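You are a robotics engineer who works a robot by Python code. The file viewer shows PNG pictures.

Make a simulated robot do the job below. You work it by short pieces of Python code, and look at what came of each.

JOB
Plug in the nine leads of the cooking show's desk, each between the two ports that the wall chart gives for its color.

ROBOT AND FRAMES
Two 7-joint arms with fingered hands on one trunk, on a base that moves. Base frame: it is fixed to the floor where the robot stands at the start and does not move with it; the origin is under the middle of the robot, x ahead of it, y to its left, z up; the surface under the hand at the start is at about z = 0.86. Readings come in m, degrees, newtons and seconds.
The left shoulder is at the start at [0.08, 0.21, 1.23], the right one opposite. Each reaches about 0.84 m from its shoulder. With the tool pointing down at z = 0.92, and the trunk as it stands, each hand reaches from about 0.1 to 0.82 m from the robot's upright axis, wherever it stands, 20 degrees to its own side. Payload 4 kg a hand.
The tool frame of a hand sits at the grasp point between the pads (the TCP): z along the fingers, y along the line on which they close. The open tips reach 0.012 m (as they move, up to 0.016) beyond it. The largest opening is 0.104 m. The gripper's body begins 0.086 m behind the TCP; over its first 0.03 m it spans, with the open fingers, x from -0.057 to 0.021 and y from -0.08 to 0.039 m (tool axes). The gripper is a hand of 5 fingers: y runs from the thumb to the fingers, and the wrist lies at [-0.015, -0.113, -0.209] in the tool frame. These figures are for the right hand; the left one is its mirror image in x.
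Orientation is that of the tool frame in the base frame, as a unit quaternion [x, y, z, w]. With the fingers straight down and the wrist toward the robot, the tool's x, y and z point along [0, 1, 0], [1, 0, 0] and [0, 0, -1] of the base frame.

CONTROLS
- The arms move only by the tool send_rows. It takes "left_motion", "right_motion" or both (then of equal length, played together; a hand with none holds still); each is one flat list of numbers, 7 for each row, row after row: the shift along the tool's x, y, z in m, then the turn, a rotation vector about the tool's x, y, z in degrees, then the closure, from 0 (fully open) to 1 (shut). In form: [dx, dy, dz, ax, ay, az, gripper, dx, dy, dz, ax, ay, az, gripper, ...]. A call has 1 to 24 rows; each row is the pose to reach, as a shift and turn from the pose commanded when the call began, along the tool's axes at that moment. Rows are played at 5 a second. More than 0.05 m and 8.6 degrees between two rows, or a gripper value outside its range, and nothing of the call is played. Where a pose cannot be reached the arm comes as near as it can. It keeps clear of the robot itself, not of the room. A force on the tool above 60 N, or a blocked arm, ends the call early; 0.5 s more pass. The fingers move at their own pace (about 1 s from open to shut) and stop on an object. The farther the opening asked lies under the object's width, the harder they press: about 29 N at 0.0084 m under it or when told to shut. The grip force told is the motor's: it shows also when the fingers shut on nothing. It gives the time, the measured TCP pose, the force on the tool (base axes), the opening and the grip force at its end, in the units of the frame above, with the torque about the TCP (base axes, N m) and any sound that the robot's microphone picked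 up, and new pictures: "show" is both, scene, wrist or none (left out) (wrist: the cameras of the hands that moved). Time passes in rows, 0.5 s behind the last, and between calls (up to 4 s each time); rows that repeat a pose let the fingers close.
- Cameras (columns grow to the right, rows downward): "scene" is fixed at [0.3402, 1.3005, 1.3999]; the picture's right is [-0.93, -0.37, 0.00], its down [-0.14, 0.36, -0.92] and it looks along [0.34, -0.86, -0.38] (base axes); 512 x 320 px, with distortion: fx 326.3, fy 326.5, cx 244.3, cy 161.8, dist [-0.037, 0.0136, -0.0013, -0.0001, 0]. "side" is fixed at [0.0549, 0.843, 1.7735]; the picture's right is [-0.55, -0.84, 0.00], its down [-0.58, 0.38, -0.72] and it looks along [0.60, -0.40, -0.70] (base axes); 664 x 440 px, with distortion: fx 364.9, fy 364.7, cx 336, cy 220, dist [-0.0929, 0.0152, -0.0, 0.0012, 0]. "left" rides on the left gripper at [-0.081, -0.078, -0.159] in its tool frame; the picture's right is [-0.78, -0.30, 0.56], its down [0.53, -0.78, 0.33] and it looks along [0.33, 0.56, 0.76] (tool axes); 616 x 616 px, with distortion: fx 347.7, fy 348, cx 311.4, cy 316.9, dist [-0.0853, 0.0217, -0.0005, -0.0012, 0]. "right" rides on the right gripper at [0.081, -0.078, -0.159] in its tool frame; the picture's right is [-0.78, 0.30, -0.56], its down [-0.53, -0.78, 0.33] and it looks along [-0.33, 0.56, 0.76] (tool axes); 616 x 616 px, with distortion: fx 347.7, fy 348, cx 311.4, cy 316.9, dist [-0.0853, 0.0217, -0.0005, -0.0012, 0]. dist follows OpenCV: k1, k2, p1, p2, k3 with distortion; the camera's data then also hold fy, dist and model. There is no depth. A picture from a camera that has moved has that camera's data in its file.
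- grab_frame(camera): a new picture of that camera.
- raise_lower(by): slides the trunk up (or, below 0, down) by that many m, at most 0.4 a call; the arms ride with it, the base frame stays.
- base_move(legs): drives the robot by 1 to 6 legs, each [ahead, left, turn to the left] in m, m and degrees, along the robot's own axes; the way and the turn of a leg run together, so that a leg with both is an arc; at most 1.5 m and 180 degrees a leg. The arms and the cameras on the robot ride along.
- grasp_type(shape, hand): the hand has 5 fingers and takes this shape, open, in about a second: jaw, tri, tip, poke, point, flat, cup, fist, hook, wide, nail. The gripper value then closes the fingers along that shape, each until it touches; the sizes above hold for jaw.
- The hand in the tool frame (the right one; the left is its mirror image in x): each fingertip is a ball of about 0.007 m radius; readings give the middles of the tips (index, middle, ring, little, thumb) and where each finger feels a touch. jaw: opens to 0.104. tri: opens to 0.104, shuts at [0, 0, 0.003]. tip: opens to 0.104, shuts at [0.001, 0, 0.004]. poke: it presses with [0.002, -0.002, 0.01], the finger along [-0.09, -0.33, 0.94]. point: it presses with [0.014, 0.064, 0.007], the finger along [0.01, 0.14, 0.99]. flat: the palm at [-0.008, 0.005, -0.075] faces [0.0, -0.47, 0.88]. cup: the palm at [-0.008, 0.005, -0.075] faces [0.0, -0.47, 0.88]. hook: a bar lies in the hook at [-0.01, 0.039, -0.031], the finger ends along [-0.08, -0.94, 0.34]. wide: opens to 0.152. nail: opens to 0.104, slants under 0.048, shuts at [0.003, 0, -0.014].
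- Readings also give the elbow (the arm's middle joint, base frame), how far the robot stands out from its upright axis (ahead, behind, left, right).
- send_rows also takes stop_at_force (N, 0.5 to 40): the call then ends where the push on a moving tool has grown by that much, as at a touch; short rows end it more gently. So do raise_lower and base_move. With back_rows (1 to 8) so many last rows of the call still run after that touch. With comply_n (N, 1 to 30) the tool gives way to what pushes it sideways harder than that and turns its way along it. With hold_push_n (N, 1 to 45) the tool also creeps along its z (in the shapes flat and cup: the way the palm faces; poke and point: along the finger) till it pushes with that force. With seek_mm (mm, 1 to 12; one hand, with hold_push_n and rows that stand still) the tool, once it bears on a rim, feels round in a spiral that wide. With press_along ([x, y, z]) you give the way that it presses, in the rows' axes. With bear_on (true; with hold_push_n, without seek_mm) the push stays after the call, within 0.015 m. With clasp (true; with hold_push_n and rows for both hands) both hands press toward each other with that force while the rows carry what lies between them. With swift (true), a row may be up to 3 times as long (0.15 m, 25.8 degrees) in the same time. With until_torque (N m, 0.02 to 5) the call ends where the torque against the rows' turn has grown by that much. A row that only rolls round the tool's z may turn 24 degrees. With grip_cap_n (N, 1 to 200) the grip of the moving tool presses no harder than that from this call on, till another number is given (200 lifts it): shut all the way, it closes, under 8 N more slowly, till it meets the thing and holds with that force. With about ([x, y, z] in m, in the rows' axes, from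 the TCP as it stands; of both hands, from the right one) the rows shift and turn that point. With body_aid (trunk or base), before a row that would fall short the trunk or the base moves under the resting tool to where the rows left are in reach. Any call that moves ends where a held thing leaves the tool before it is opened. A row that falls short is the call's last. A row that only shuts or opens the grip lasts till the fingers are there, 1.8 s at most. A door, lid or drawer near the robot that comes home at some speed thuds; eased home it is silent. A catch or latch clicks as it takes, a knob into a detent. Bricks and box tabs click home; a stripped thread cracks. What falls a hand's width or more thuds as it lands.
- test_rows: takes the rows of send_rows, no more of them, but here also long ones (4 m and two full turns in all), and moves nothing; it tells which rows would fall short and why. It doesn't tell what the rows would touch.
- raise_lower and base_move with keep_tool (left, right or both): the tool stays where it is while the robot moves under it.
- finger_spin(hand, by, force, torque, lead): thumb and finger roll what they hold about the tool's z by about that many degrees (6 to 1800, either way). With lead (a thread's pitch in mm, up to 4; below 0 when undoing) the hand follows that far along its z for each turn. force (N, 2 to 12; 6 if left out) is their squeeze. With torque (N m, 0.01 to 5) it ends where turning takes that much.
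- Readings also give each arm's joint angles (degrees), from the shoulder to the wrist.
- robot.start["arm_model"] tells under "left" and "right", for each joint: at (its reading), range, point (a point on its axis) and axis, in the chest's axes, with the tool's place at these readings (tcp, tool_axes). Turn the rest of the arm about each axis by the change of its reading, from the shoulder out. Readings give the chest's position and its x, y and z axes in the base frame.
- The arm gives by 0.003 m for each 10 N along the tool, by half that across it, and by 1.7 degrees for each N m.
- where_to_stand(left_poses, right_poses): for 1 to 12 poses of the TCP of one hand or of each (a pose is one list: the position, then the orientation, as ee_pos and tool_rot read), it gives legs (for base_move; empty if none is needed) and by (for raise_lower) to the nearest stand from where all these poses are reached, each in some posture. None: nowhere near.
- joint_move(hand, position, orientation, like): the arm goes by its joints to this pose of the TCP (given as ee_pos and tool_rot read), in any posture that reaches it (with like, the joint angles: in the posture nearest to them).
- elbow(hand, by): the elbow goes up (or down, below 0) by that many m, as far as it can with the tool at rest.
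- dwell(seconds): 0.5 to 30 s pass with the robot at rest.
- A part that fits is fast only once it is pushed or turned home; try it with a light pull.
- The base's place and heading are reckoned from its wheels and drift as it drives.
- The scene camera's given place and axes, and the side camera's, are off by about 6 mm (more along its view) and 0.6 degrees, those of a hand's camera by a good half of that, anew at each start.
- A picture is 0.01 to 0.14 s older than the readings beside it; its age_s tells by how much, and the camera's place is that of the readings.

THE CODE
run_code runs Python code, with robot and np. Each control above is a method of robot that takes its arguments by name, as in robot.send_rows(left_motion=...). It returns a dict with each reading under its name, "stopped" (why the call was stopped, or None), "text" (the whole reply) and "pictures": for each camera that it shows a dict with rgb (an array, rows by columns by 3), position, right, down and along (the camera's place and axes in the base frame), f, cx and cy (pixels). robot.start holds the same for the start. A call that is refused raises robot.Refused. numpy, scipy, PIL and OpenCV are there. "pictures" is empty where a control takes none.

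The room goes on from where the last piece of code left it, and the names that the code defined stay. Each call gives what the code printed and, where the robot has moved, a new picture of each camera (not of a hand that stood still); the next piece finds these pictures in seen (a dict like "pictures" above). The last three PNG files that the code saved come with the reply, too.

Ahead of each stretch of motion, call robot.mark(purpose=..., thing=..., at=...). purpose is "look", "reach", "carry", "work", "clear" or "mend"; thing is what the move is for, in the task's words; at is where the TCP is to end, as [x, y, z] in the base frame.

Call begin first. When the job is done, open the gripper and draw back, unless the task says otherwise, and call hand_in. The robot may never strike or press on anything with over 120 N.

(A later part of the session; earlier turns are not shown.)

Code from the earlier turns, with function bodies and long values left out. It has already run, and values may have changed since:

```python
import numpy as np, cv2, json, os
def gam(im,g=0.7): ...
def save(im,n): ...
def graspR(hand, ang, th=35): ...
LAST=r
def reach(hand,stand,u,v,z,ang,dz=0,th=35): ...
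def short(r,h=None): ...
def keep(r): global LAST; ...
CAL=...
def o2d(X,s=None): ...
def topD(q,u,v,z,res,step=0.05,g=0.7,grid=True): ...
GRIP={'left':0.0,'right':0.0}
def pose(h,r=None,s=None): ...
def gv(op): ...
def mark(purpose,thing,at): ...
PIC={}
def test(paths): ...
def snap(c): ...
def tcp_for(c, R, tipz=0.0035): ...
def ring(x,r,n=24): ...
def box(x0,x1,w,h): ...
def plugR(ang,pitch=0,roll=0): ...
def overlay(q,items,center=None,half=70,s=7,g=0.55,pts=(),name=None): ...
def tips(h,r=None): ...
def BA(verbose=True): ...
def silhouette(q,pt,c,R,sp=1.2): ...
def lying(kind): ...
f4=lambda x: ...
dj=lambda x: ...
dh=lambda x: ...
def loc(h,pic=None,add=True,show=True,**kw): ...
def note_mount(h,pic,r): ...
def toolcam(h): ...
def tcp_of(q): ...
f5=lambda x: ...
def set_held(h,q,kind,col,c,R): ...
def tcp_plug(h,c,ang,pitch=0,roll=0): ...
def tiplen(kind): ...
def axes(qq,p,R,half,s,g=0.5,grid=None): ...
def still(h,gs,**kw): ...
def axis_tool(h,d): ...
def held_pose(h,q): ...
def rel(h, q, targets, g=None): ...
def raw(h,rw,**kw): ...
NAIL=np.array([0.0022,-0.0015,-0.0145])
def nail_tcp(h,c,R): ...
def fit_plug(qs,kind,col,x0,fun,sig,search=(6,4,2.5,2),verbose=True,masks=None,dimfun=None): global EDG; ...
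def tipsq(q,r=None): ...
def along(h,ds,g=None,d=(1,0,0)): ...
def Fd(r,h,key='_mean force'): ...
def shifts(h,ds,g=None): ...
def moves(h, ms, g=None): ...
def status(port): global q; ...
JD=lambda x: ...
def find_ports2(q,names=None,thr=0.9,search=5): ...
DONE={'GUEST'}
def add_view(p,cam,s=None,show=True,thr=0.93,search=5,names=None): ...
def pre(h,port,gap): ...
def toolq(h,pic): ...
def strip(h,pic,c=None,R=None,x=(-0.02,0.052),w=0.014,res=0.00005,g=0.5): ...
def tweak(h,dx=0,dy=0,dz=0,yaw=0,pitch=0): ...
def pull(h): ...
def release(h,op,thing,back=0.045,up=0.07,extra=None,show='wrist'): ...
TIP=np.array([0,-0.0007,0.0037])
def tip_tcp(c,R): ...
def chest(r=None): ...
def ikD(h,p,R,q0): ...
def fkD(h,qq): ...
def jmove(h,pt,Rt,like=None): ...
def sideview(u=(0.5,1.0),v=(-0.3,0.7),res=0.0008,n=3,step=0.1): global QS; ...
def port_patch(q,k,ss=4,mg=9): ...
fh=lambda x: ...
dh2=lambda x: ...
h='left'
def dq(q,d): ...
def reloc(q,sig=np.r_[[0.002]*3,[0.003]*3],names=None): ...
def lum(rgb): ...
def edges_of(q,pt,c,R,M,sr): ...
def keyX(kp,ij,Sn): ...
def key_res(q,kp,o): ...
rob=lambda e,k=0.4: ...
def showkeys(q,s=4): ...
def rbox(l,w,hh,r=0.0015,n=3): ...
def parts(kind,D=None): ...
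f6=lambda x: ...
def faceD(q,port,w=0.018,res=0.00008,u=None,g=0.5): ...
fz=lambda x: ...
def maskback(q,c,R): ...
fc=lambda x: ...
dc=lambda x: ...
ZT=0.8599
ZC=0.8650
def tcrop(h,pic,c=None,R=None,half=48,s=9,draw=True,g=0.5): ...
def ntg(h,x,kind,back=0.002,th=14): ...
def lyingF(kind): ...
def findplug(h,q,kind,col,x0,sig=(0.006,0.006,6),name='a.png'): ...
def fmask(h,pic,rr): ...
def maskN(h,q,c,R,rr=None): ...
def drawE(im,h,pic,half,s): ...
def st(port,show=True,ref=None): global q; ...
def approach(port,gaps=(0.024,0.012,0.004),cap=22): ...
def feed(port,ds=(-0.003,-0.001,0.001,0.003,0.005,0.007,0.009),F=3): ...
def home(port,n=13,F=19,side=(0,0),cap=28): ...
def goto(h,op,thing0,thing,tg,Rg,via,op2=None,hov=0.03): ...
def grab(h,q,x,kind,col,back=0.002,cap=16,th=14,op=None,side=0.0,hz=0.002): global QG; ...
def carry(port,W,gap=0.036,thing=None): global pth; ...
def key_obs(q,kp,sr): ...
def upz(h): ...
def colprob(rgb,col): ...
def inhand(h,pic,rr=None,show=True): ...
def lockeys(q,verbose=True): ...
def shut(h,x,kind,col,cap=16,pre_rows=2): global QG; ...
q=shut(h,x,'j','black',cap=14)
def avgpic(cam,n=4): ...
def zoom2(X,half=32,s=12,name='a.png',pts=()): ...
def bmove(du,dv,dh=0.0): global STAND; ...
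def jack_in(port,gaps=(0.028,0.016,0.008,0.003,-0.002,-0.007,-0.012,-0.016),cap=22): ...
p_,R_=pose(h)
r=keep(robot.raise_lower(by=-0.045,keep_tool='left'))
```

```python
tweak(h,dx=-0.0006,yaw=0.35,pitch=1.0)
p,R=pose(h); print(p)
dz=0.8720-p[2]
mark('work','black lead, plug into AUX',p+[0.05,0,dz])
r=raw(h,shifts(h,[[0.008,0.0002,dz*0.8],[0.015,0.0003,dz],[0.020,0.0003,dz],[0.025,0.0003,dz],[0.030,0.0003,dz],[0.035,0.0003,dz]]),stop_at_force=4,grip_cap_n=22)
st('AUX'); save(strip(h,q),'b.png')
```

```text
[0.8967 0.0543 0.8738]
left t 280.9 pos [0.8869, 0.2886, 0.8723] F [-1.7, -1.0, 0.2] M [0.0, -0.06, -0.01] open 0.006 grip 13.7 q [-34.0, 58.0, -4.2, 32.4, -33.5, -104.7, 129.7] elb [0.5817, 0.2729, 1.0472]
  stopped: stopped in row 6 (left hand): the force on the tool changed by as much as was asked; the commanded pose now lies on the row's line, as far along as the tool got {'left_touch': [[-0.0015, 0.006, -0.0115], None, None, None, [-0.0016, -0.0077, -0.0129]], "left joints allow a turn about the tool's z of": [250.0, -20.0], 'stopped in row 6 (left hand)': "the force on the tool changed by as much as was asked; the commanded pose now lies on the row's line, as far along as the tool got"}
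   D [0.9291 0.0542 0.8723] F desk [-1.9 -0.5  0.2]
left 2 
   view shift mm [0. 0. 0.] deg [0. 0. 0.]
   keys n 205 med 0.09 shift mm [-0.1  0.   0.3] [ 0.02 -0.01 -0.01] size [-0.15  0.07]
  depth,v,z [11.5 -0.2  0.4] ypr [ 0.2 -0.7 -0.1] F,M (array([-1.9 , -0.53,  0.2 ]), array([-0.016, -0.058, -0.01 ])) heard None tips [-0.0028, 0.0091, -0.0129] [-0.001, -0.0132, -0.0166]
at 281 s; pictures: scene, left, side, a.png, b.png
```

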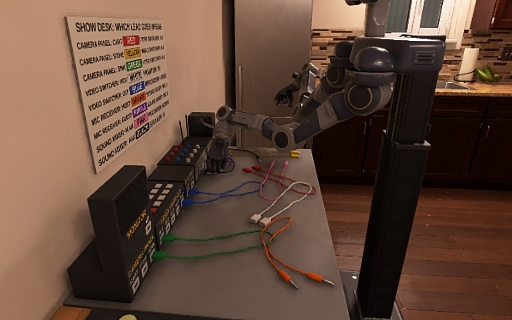

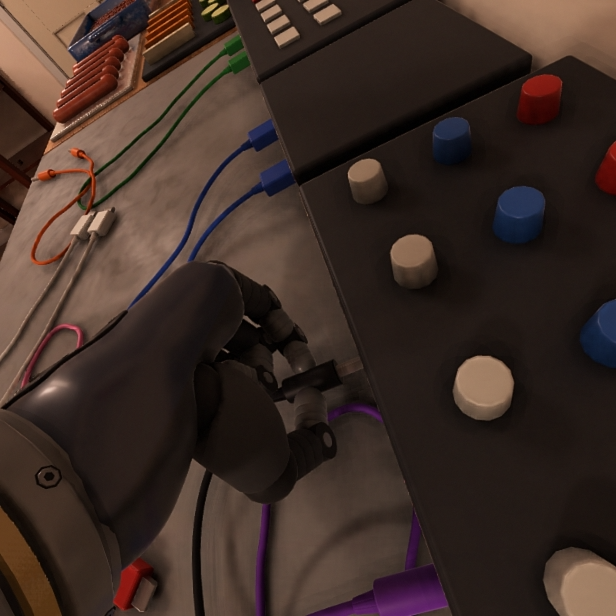

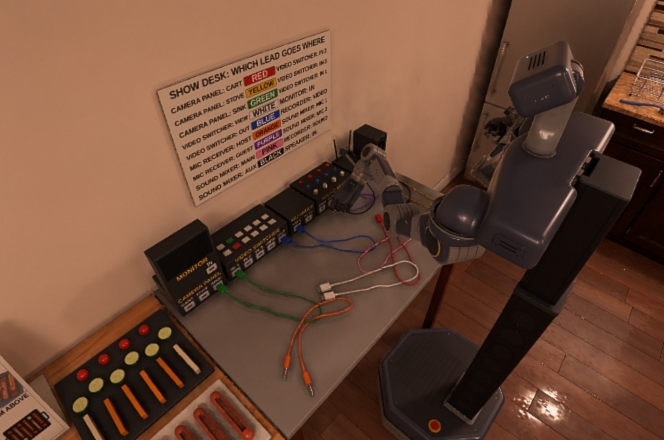

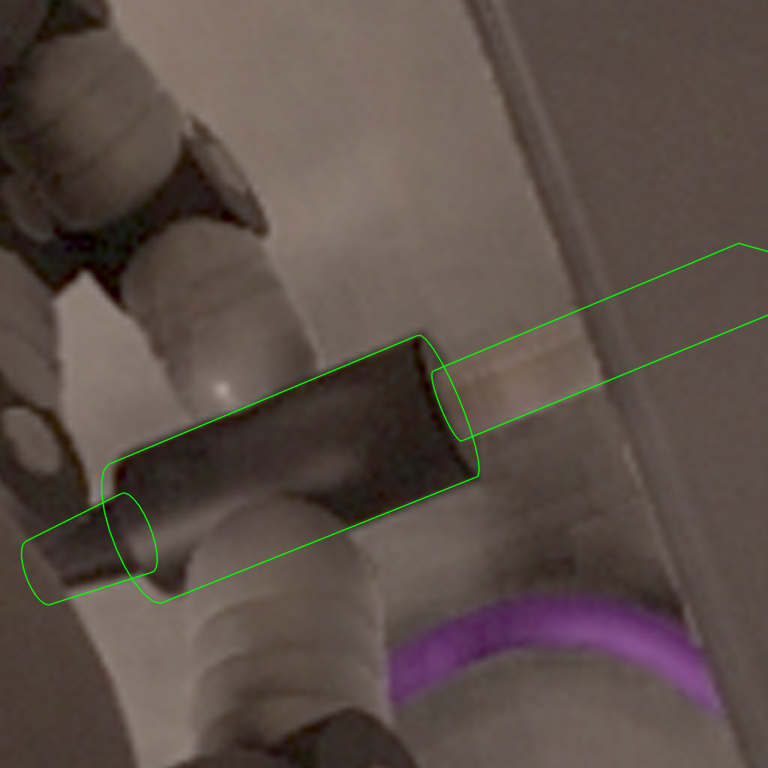

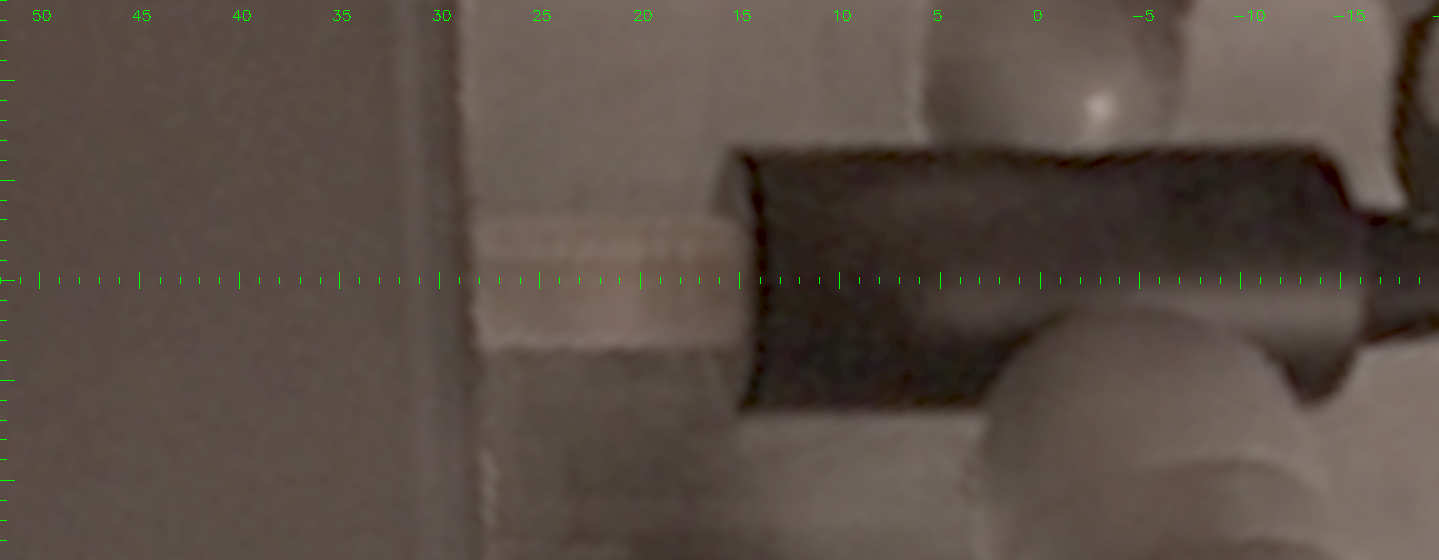

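```python
r=home('AUX',n=19,F=19,side=(0,0)); save(strip(h,q),'b.png')
```

```text
left t 284.9 pos [0.9066, 0.293, 0.8693] F [-18.0, -5.2, 3.3] M [0.02, -0.22, 0.02] open 0.006 grip 28.1 q [-33.2, 65.5, -3.9, 18.1, -33.0, -98.5, 132.2] elb [0.6025, 0.2729, 1.0822]
  stopped: None {'left_mean force': [-10.96, -2.72, 1.21], 'left_touch': [[-0.0037, 0.0062, -0.0127], None, None, None, [-0.0013, -0.0071, -0.0144]], 'right_mean force': [0.01, 0.07, 0.14], "left joints allow a turn about the tool's z of": [230.0, 0.0], 'heard': 'snap'}
   D [0.9493 0.0534 0.8693] F desk [-18.7  -0.4   3.3]
left 2 
   view shift mm [0. 0. 0.] deg [0. 0. 0.]
   keys n 318 med 0.09 shift mm [-0.4 -0.  -0.2] [-0.05 -0.01 -0.02] size [-0.21  0.13]
  depth,v,z [32.7 -1.  -0.5] ypr [ 0.4 -0.5  0.1] F,M (array([-11.29,   0.21,   1.21]), array([-0.038, -0.218,  0.02 ])) heard snap tips [-0.0046, 0.0093, -0.0126] [0.0005, -0.0128, -0.0157]
at 285 s; pictures: scene, left, side, a.png, b.png
```

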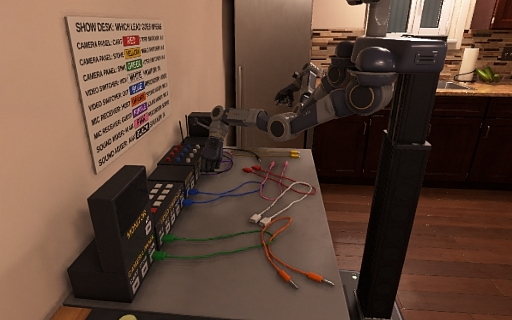

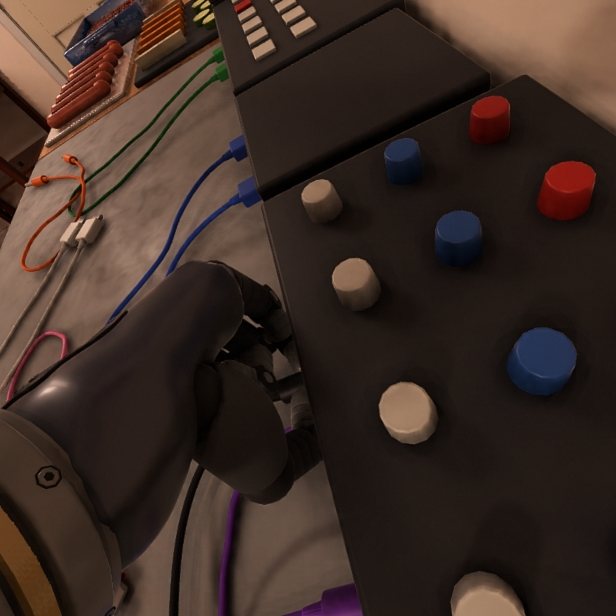

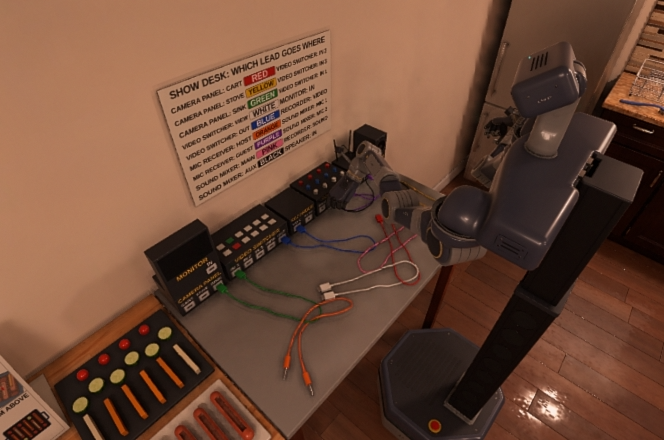

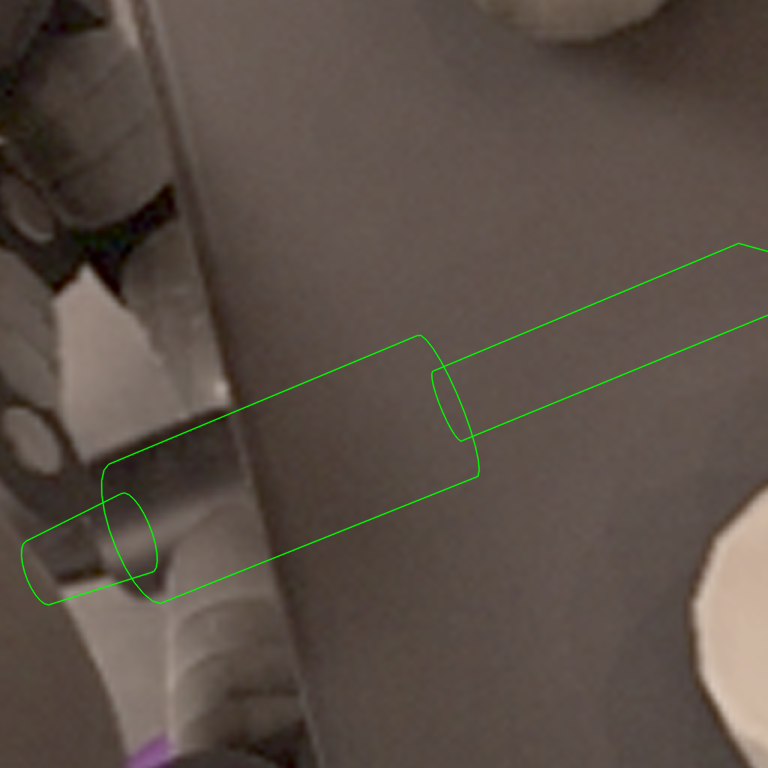

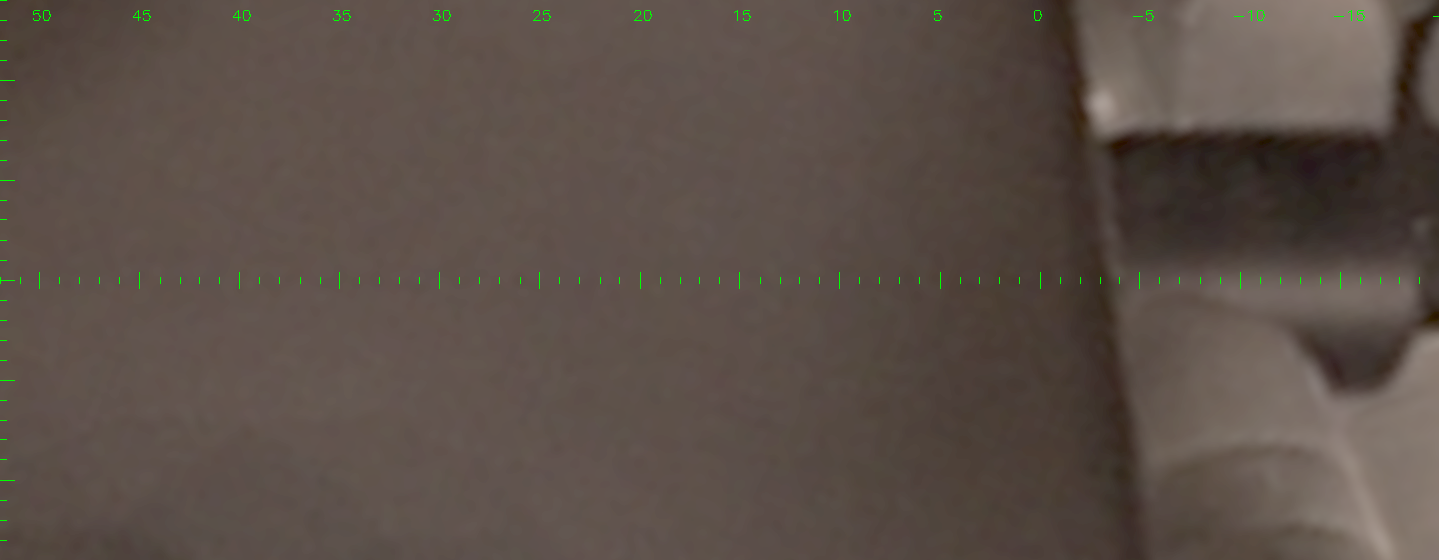

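```python
r=pull(h); DONE.add('AUX')
print({k:v.round(4) for k,v in CAL['port'].items()})
save(sideview(),'b.png')
QC=avgpic('scene'); save(topD(QC,(0.5,1.0),(-0.3,0.7),ZT+0.005,0.0008,step=0.1,g=0.6),'a.png')
```

```text
left t 286.2 pos [0.9051, 0.2929, 0.8706] F [6.9, 0.5, -0.7] M [-0.02, 0.08, -0.01] open 0.0055 grip 28.0 q [-33.4, 62.2, -4.1, 24.9, -33.4, -101.1, 130.7] elb [0.5955, 0.2749, 1.0697]
  stopped: None {'left_mean force': [0.87, -0.24, 0.3], 'left_touch': [[-0.0033, 0.0049, -0.0124], None, None, None, [-0.0042, -0.0084, -0.0131]], 'right_mean force': [-0.11, 0.06, 0.23], "left joints allow a turn about the tool's z of": [240.0, -10.0]}
   D [0.9478 0.0537 0.8706] F desk [ 6.8 -1.3 -0.7]
pull [ 6.79 -1.31 -0.7 ] moved mm -1.5
{'CART': array([0.964 , 0.6583, 0.883 ]), 'STOVE': array([0.964 , 0.6083, 0.883 ]), 'SINK': array([0.964 , 0.5584, 0.883 ]), 'IN1': array([0.964 , 0.4893, 0.883 ]), 'IN2': array([0.964 , 0.4413, 0.883 ]), 'IN3': array([0.964 , 0.3933, 0.883 ]), 'VIEW': array([0.964 , 0.3452, 0.8829]), 'OUT': array([0.964 , 0.2971, 0.8829]), 'VIDEO': array([0.964 , 0.2262, 0.883 ]), 'SOUND': array([0.9639, 0.17  , 0.883 ]), 'MAIN': array([0.964, 0.1  , 0.883]), 'AUX': array([0.964, 0.052, 0.883]), 'MIC1': array([0.964 , 0.0039, 0.883 ]), 'MIC2': array([ 0.9641, -0.044 ,  0.8829]), 'HOST': array([ 0.9639, -0.1112,  0.8831]), 'GUEST': array([ 0.964 , -0.1632,  0.883 ]), 'SPK': array([ 0.9641, -0.2423,  0.8829]), 'MON': array([0.964 , 0.5584, 0.9628])}
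at 286 s; pictures: scene, side, b.png, a.png
```

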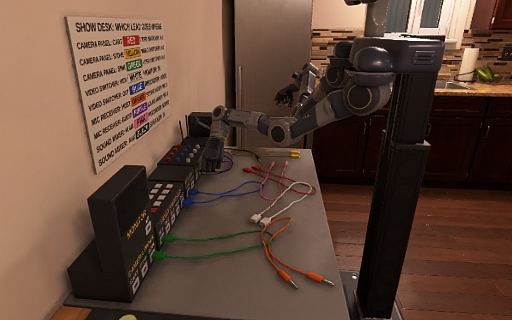

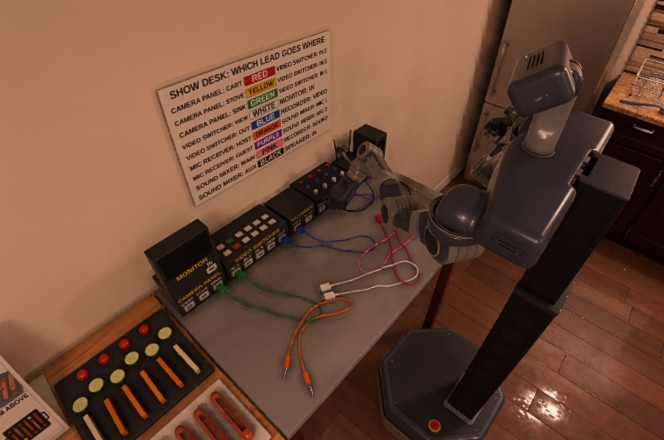

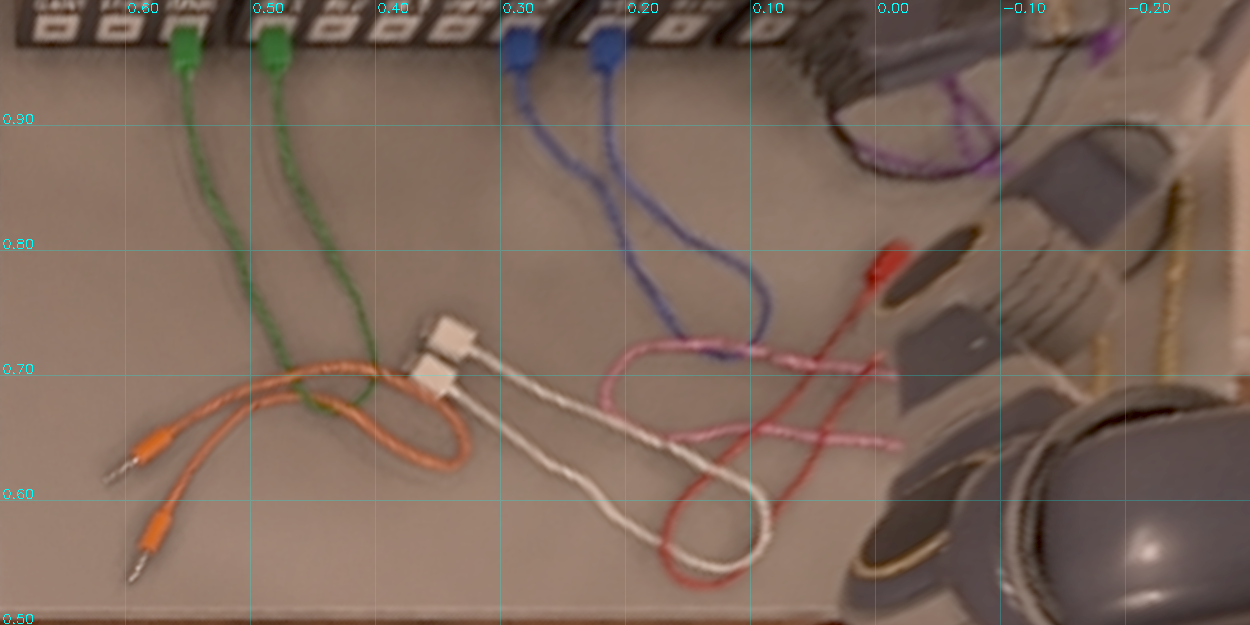

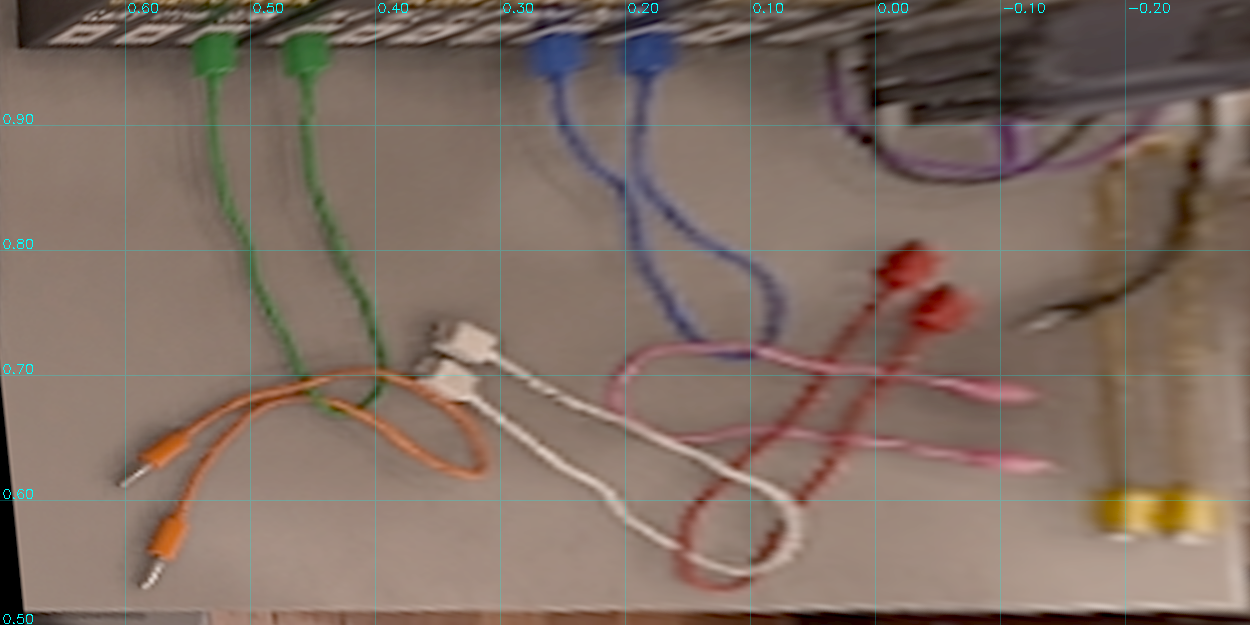

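```python
print('TIP',TIP,'NAIL',NAIL)
S0=(0.349,0.047,0)
for th in (14,25,35): print(th,reach('left',S0,0.729,0.340,0.866,62,dz=-0.005,th=th),reach('left',S0,0.949,0.345,0.883,0,dz=-0.005,th=th))
for a in (90,100,110,120): print(a,reach('right',S0,0.752,-0.155,0.856,a,dz=-0.005,th=14))
print(reach('right',S0,0.949,-0.242,0.872,0,dz=-0.005,th=14))
print(LAST['right_joint_angles'] if 'right_joint_angles' in LAST else [k for k in LAST if 'right' in k]); print(pose('right'))
```

```text
TIP [ 0.     -0.0007  0.0037] NAIL [ 0.0022 -0.0015 -0.0145]
14 25 30
25 25 35
35 24 42
90 29
100 32
110 25
120 20
39
['right_ee_pos', 'right_tool_rot', 'right_wrist_force', 'right_mean force', 'right_moment', 'right_opening', 'right_grip_force', 'right_shape', 'right_fingertips', 'right_joint angles', 'right_elbow']
(array([ 0.6524, -0.5744,  0.9848]), array([[ 0.4818,  0.8683,  0.1179],
       [ 0.8419, -0.496 ,  0.2125],
       [ 0.243 , -0.0031, -0.97  ]]))
at 286 s; pictures: none, as the robot has not moved
```

```python
h='left'
Rg=graspR(h,62,35); tg=tip_tcp([0.729,0.340,ZC+0.002],Rg)
q=goto(h,0.021,'black lead','white lead',tg,Rg,[((0.90,0.085,0.955),graspR(h,10,18)),((0.80,0.24,0.965),graspR(h,40,28))],op2=0.024,hov=0.055)
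save(sideview(),'b.png')
overlay(q,[('h',np.array([0.729,0.340,ZC]),plugR(62)),('h',np.array([0.698,0.355,ZC]),plugR(60))],half=90,s=5,name='a.png');
```

```text
left t 289.1 pos [0.8939, 0.2905, 0.8948] F [0.4, -0.3, 0.7] M [-0.03, 0.0, 0.02] open 0.0212 grip 0.1 q [-33.5, 60.4, -4.5, 32.5, -33.8, -106.4, 127.8] elb [0.5892, 0.2761, 1.0589]
  stopped: None {"left joints allow a turn about the tool's z of": [250.0, -20.0]}
   D [0.9364 0.0542 0.8948] err mm [-3.4  0.6  0.2] deg [-0.   0.1  0.1] rows 4
left t 292.0 pos [0.6191, 0.5096, 0.9231] F [0.0, -0.1, 0.9] M [-0.03, 0.01, 0.01] open 0.0227 grip 0.0 q [-66.3, 44.9, 79.3, 96.4, -95.2, -101.3, 133.8] elb [0.4657, 0.1781, 1.01]
  stopped: None {"left joints allow a turn about the tool's z of": [60.0, -70.0]}
   D [0.7278 0.3371 0.9231] err mm [ 0.4 -1.4 -1.9] deg [ 0.2 -0.4  0.2] rows 11
left 2 
   view shift mm [0. 0. 0.] deg [0. 0. 0.]
crop origin 231 332 scale 5
at 292 s; pictures: scene, left, side, b.png, a.png
```

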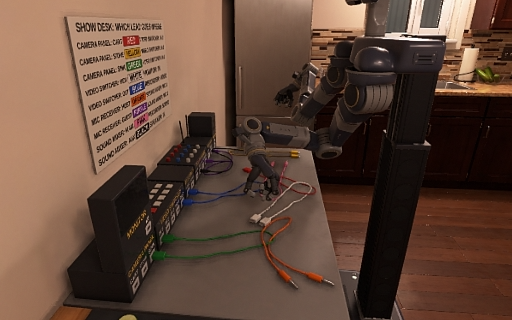

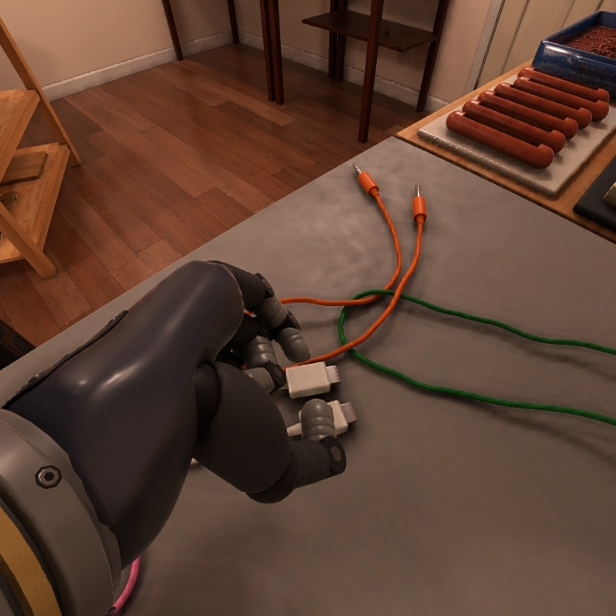

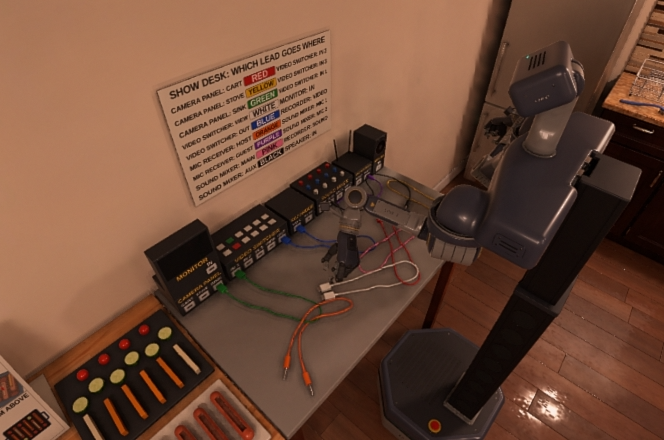

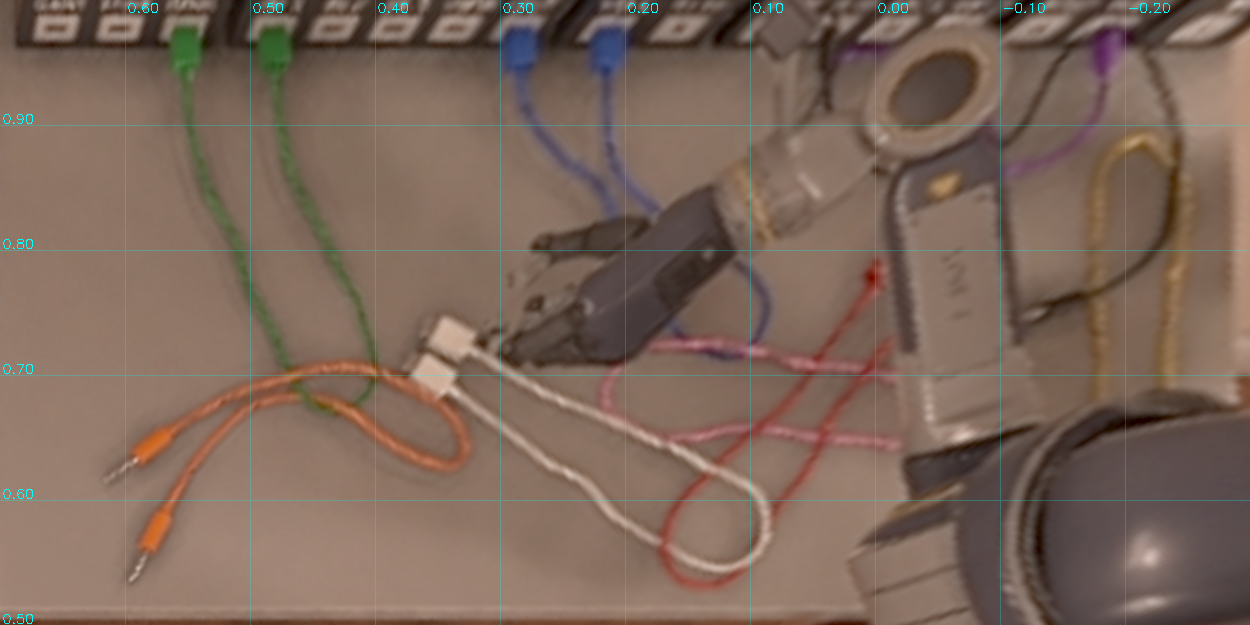

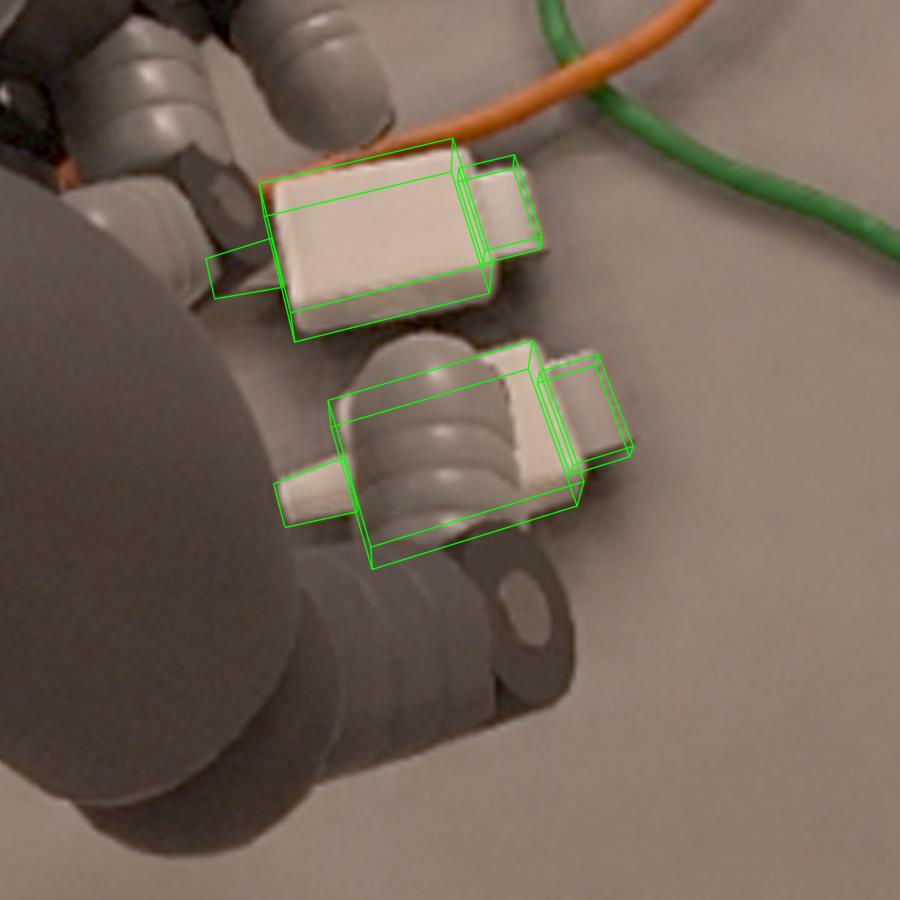

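```python
print('left elbow D',o2d(np.array(LAST['left_elbow'])),'right elbow',o2d(np.array(LAST['right_elbow'])), LAST['right_joint angles'])
zoom2([0.76,-0.16,0.866],half=40,s=10,name='a.png')
save(np.hstack([topD(avgpic('side'),(0.6,0.98),(-0.32,0.05),0.8664,0.0006),topD(avgpic('scene'),(0.6,0.98),(-0.32,0.05),0.8664,0.0006)]),'b.png')
save(gam(snap('right')['rgb'],0.6),'c.png')
```

```text
left elbow D [0.4937 0.0567 1.01  ] right elbow [ 0.5569 -0.3324  1.0124] [53.7, 48.3, 35.4, 83.1, 12.0, -111.1, -42.7]
at 292 s; pictures: a.png, b.png, c.png
```

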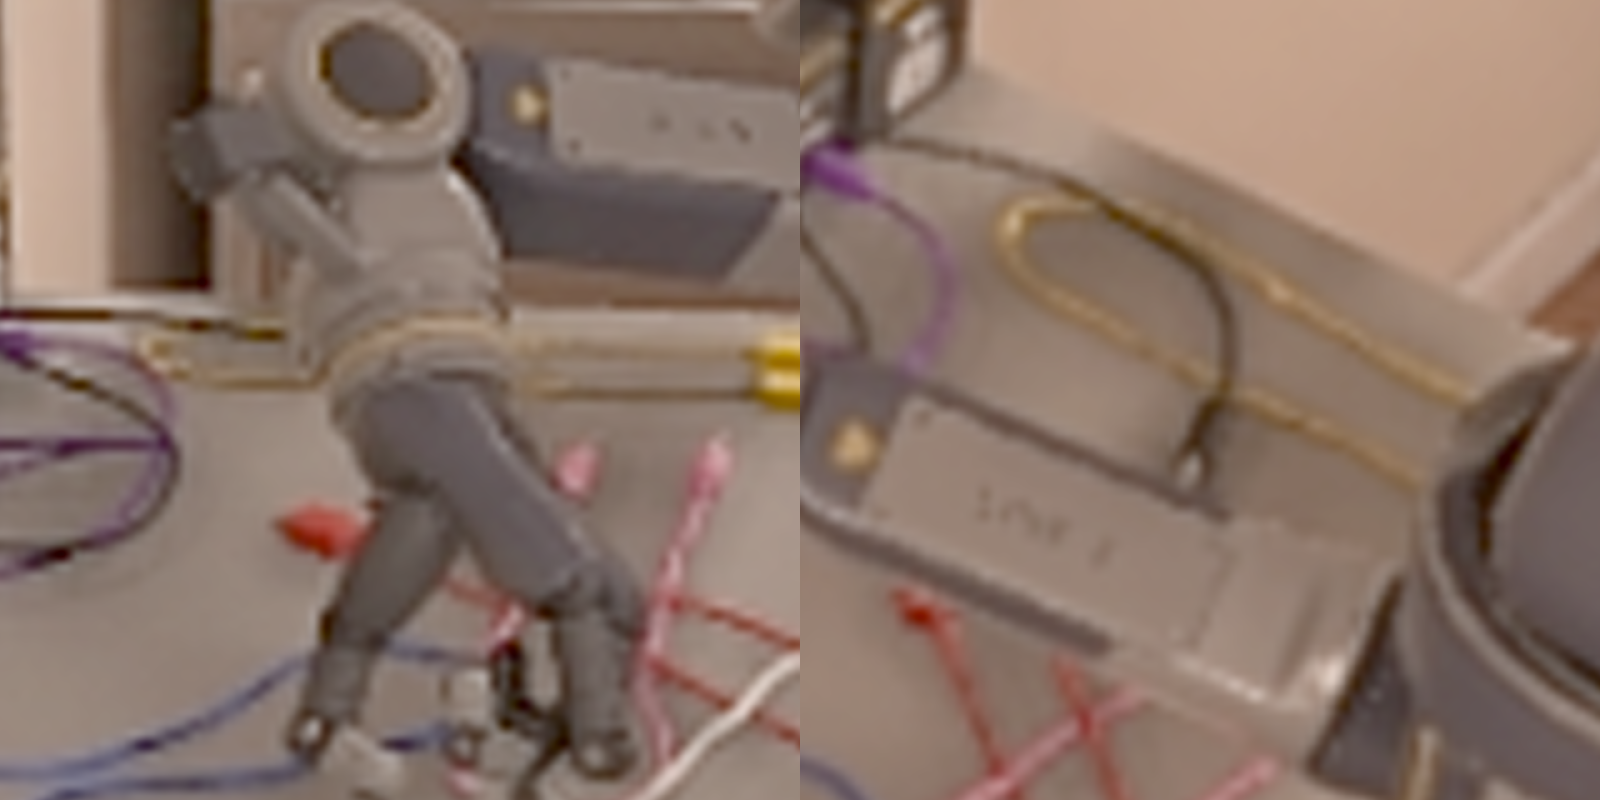

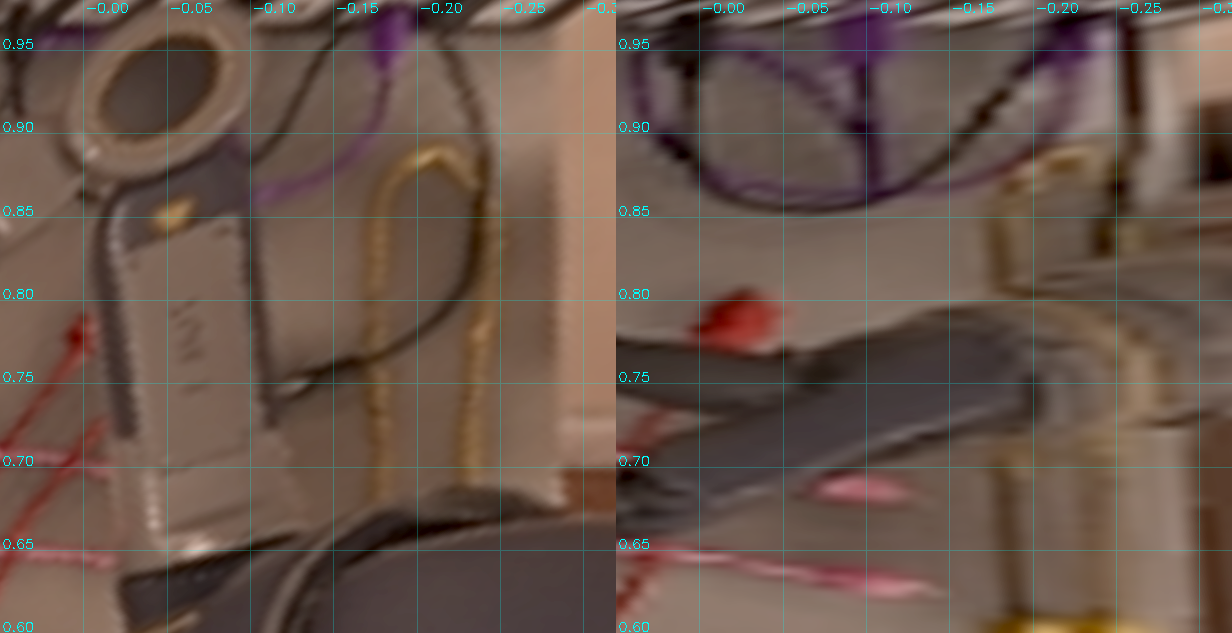

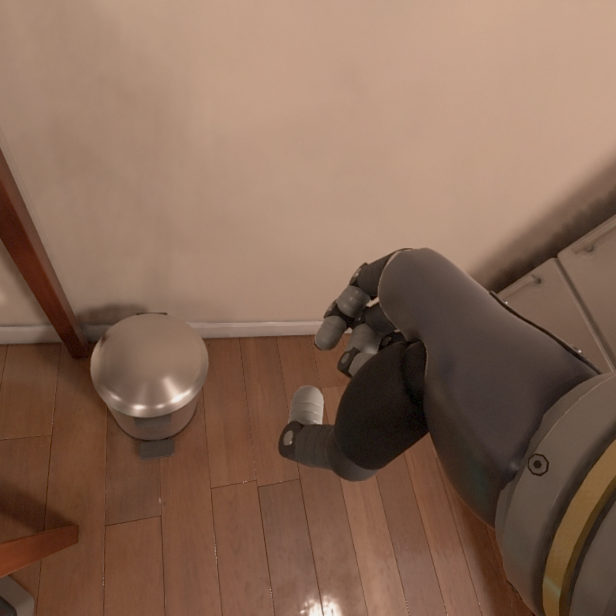

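```python
mark('reach','white lead',tg)
r=keep(robot.grasp_type(shape='tip',hand='left')); short(r,h); GRIP[h]=0.0
snap('left'); q=loc(h,add=False)
f=lyingF('h')
xW1=fit_plug(q,'r','white',[0.729,0.340,62],f,[0.004,0.004,4],search=(4,2.5,2))
xW2=fit_plug(q,'r','white',[0.698,0.355,60],f,[0.004,0.004,4],search=(4,2.5,2))
overlay(q,[('h',)+f(xW1),('h',)+f(xW2)],half=70,s=7,name='a.png')
n=plugR(xW1[2])[:2,1]; print('gap',(xW2[:2]-xW1[:2])@n-0.021,'along',(xW2[:2]-xW1[:2])@plugR(xW1[2])[:2,0]); print(r['left_fingertips'])
save(topD(q,(0.66,0.77),(0.29,0.41),ZT+0.0105,0.00015,step=0.01),'b.png')
```

```text
left t 292.9 pos [0.6188, 0.5099, 0.9229] F [1.0, -0.2, 0.5] M [-0.01, 0.0, -0.03] open 0.0952 grip 0.1 q [-66.3, 44.9, 79.4, 96.4, -95.2, -101.3, 133.7] elb [0.4631, 0.1777, 1.0112]
left 2 
   view shift mm [0. 0. 0.] deg [0. 0. 0.]
white fit [ 0.7289  0.3413 62.8274] n 99 inl 92 med px 0.25
white fit [ 0.6992  0.3558 56.6838] n 104 inl 83 med px 0.42
crop origin 252 351 scale 7
gap 0.012031873773005995 along -0.000742985829600903
[[-0.0006, 0.0549, 0.0036], [0.0091, -0.0039, -0.0466], [0.0248, -0.0069, -0.056], [0.0359, -0.0101, -0.0624], [-0.0004, -0.0576, 0.0017]]
at 293 s; pictures: scene, left, side, a.png, b.png
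```

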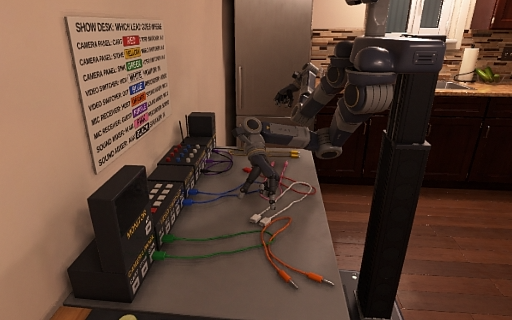

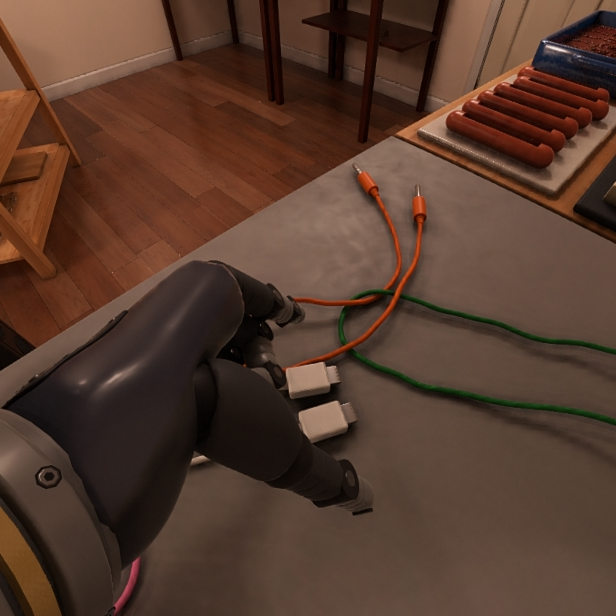

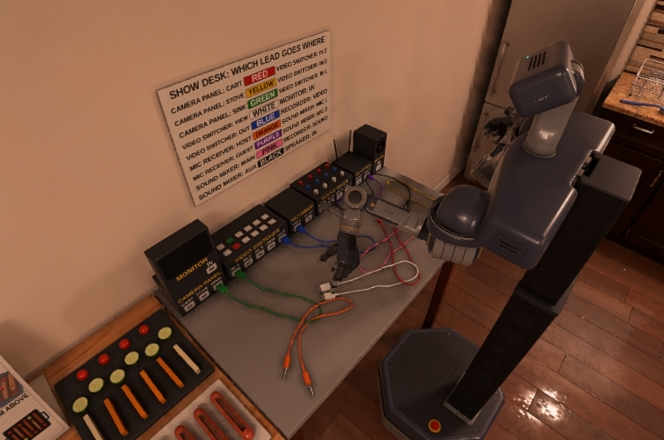

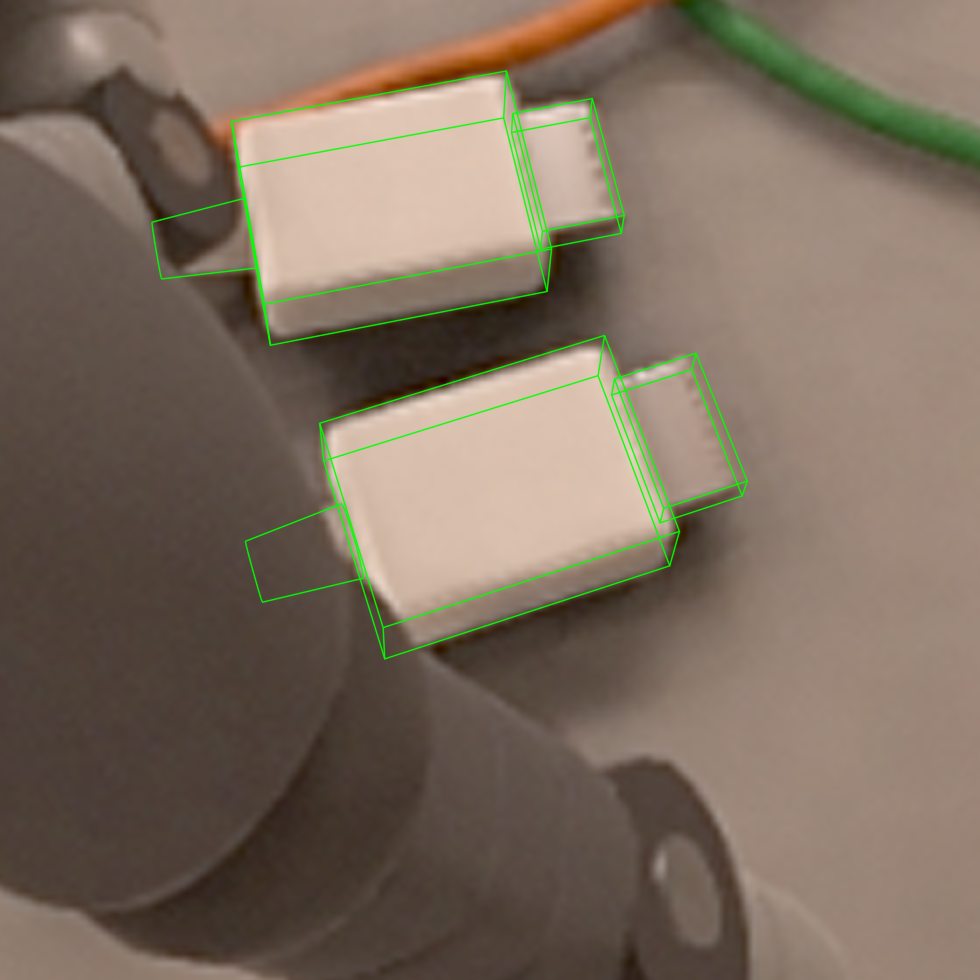

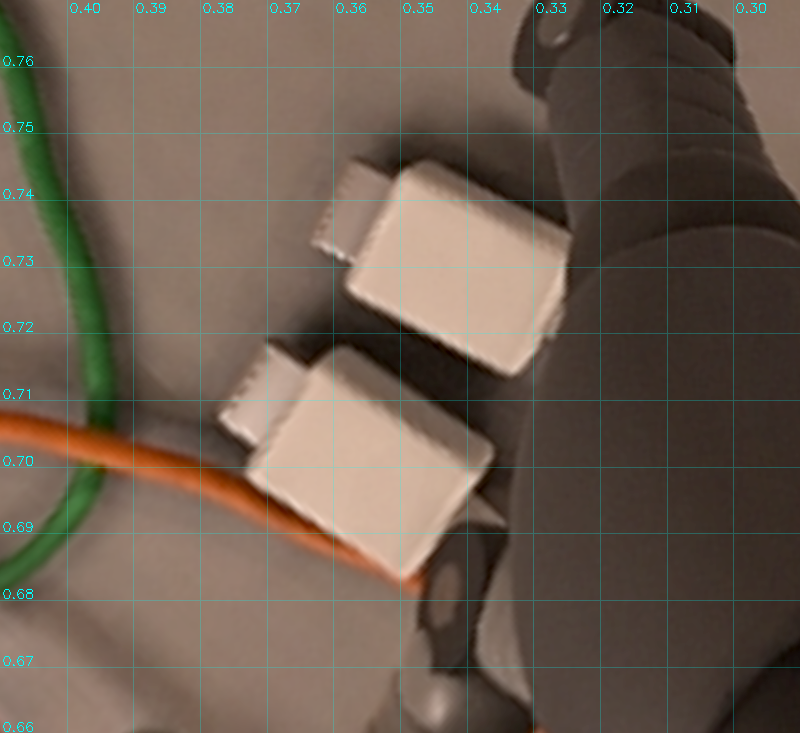

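```python
TH=35
def wp(x,a,b,z,th=35):
    Rp=plugR(x[2]); Rg=graspR(h,x[2],th); return tip_tcp(np.array([x[0],x[1],ZT+z])+Rp@[a,b,0],Rg),Rg
mark('reach','white lead',wp(xW1,-0.002,0,0.007)[0])
g=gv(0.029)
T=[wp(xW1,-0.008,-0.001,0.055),wp(xW1,-0.013,-0.002,0.046),wp(xW1,-0.017,-0.003,0.036),wp(xW1,-0.019,-0.003,0.028),wp(xW1,-0.020,-0.003,0.022)]
r=raw(h,rel(h,q,T,g)); note_mount(h,PIC[h],r); print(r['left_fingertips'])
q=loc(h,add=False)
xW1=fit_plug(q,'r','white',xW1,f,[0.003,0.003,3],search=(4,2.5,2))
xW2=fit_plug(q,'r','white',xW2,f,[0.003,0.003,3],search=(4,2.5,2))
overlay(q,[('h',)+f(xW1),('h',)+f(xW2)],half=80,s=6,name='a.png',pts=tipsq(q))
for X,_ in tipsq(q): print((plugR(xW1[2]).T@(X-[xW1[0],xW1[1],ZT])*1e3).round(1))
```

```text
left t 294.4 pos [0.6163, 0.4914, 0.8852] F [-0.3, -0.3, 0.1] M [-0.03, -0.01, -0.03] open 0.0317 grip 3.6 q [-70.3, 45.5, 86.2, 92.1, -94.3, -98.5, 141.0] elb [0.4548, 0.1666, 1.0136]
  stopped: None {"left joints allow a turn about the tool's z of": [80.0, -60.0]}
   D [0.7203 0.3202 0.8852] F desk [-0.4 -0.2  0.1]
[[0.0001, 0.0211, 0.0042], [0.0091, -0.0039, -0.0466], [0.0248, -0.0069, -0.056], [0.0359, -0.0101, -0.0624], [-0.0002, -0.0236, 0.0032]]
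left 2 
   view shift mm [0. 0. 0.] deg [0. 0. 0.]
white fit [ 0.73    0.341  62.5707] n 87 inl 57 med px 0.31
white fit [ 0.7006  0.3554 56.1403] n 89 inl 43 med px 0.69
crop origin 268 306 scale 6
[-19.6  18.6  22. ]
[-20.  -26.1  23.1]
at 294 s; pictures: scene, left, side, a.png
```

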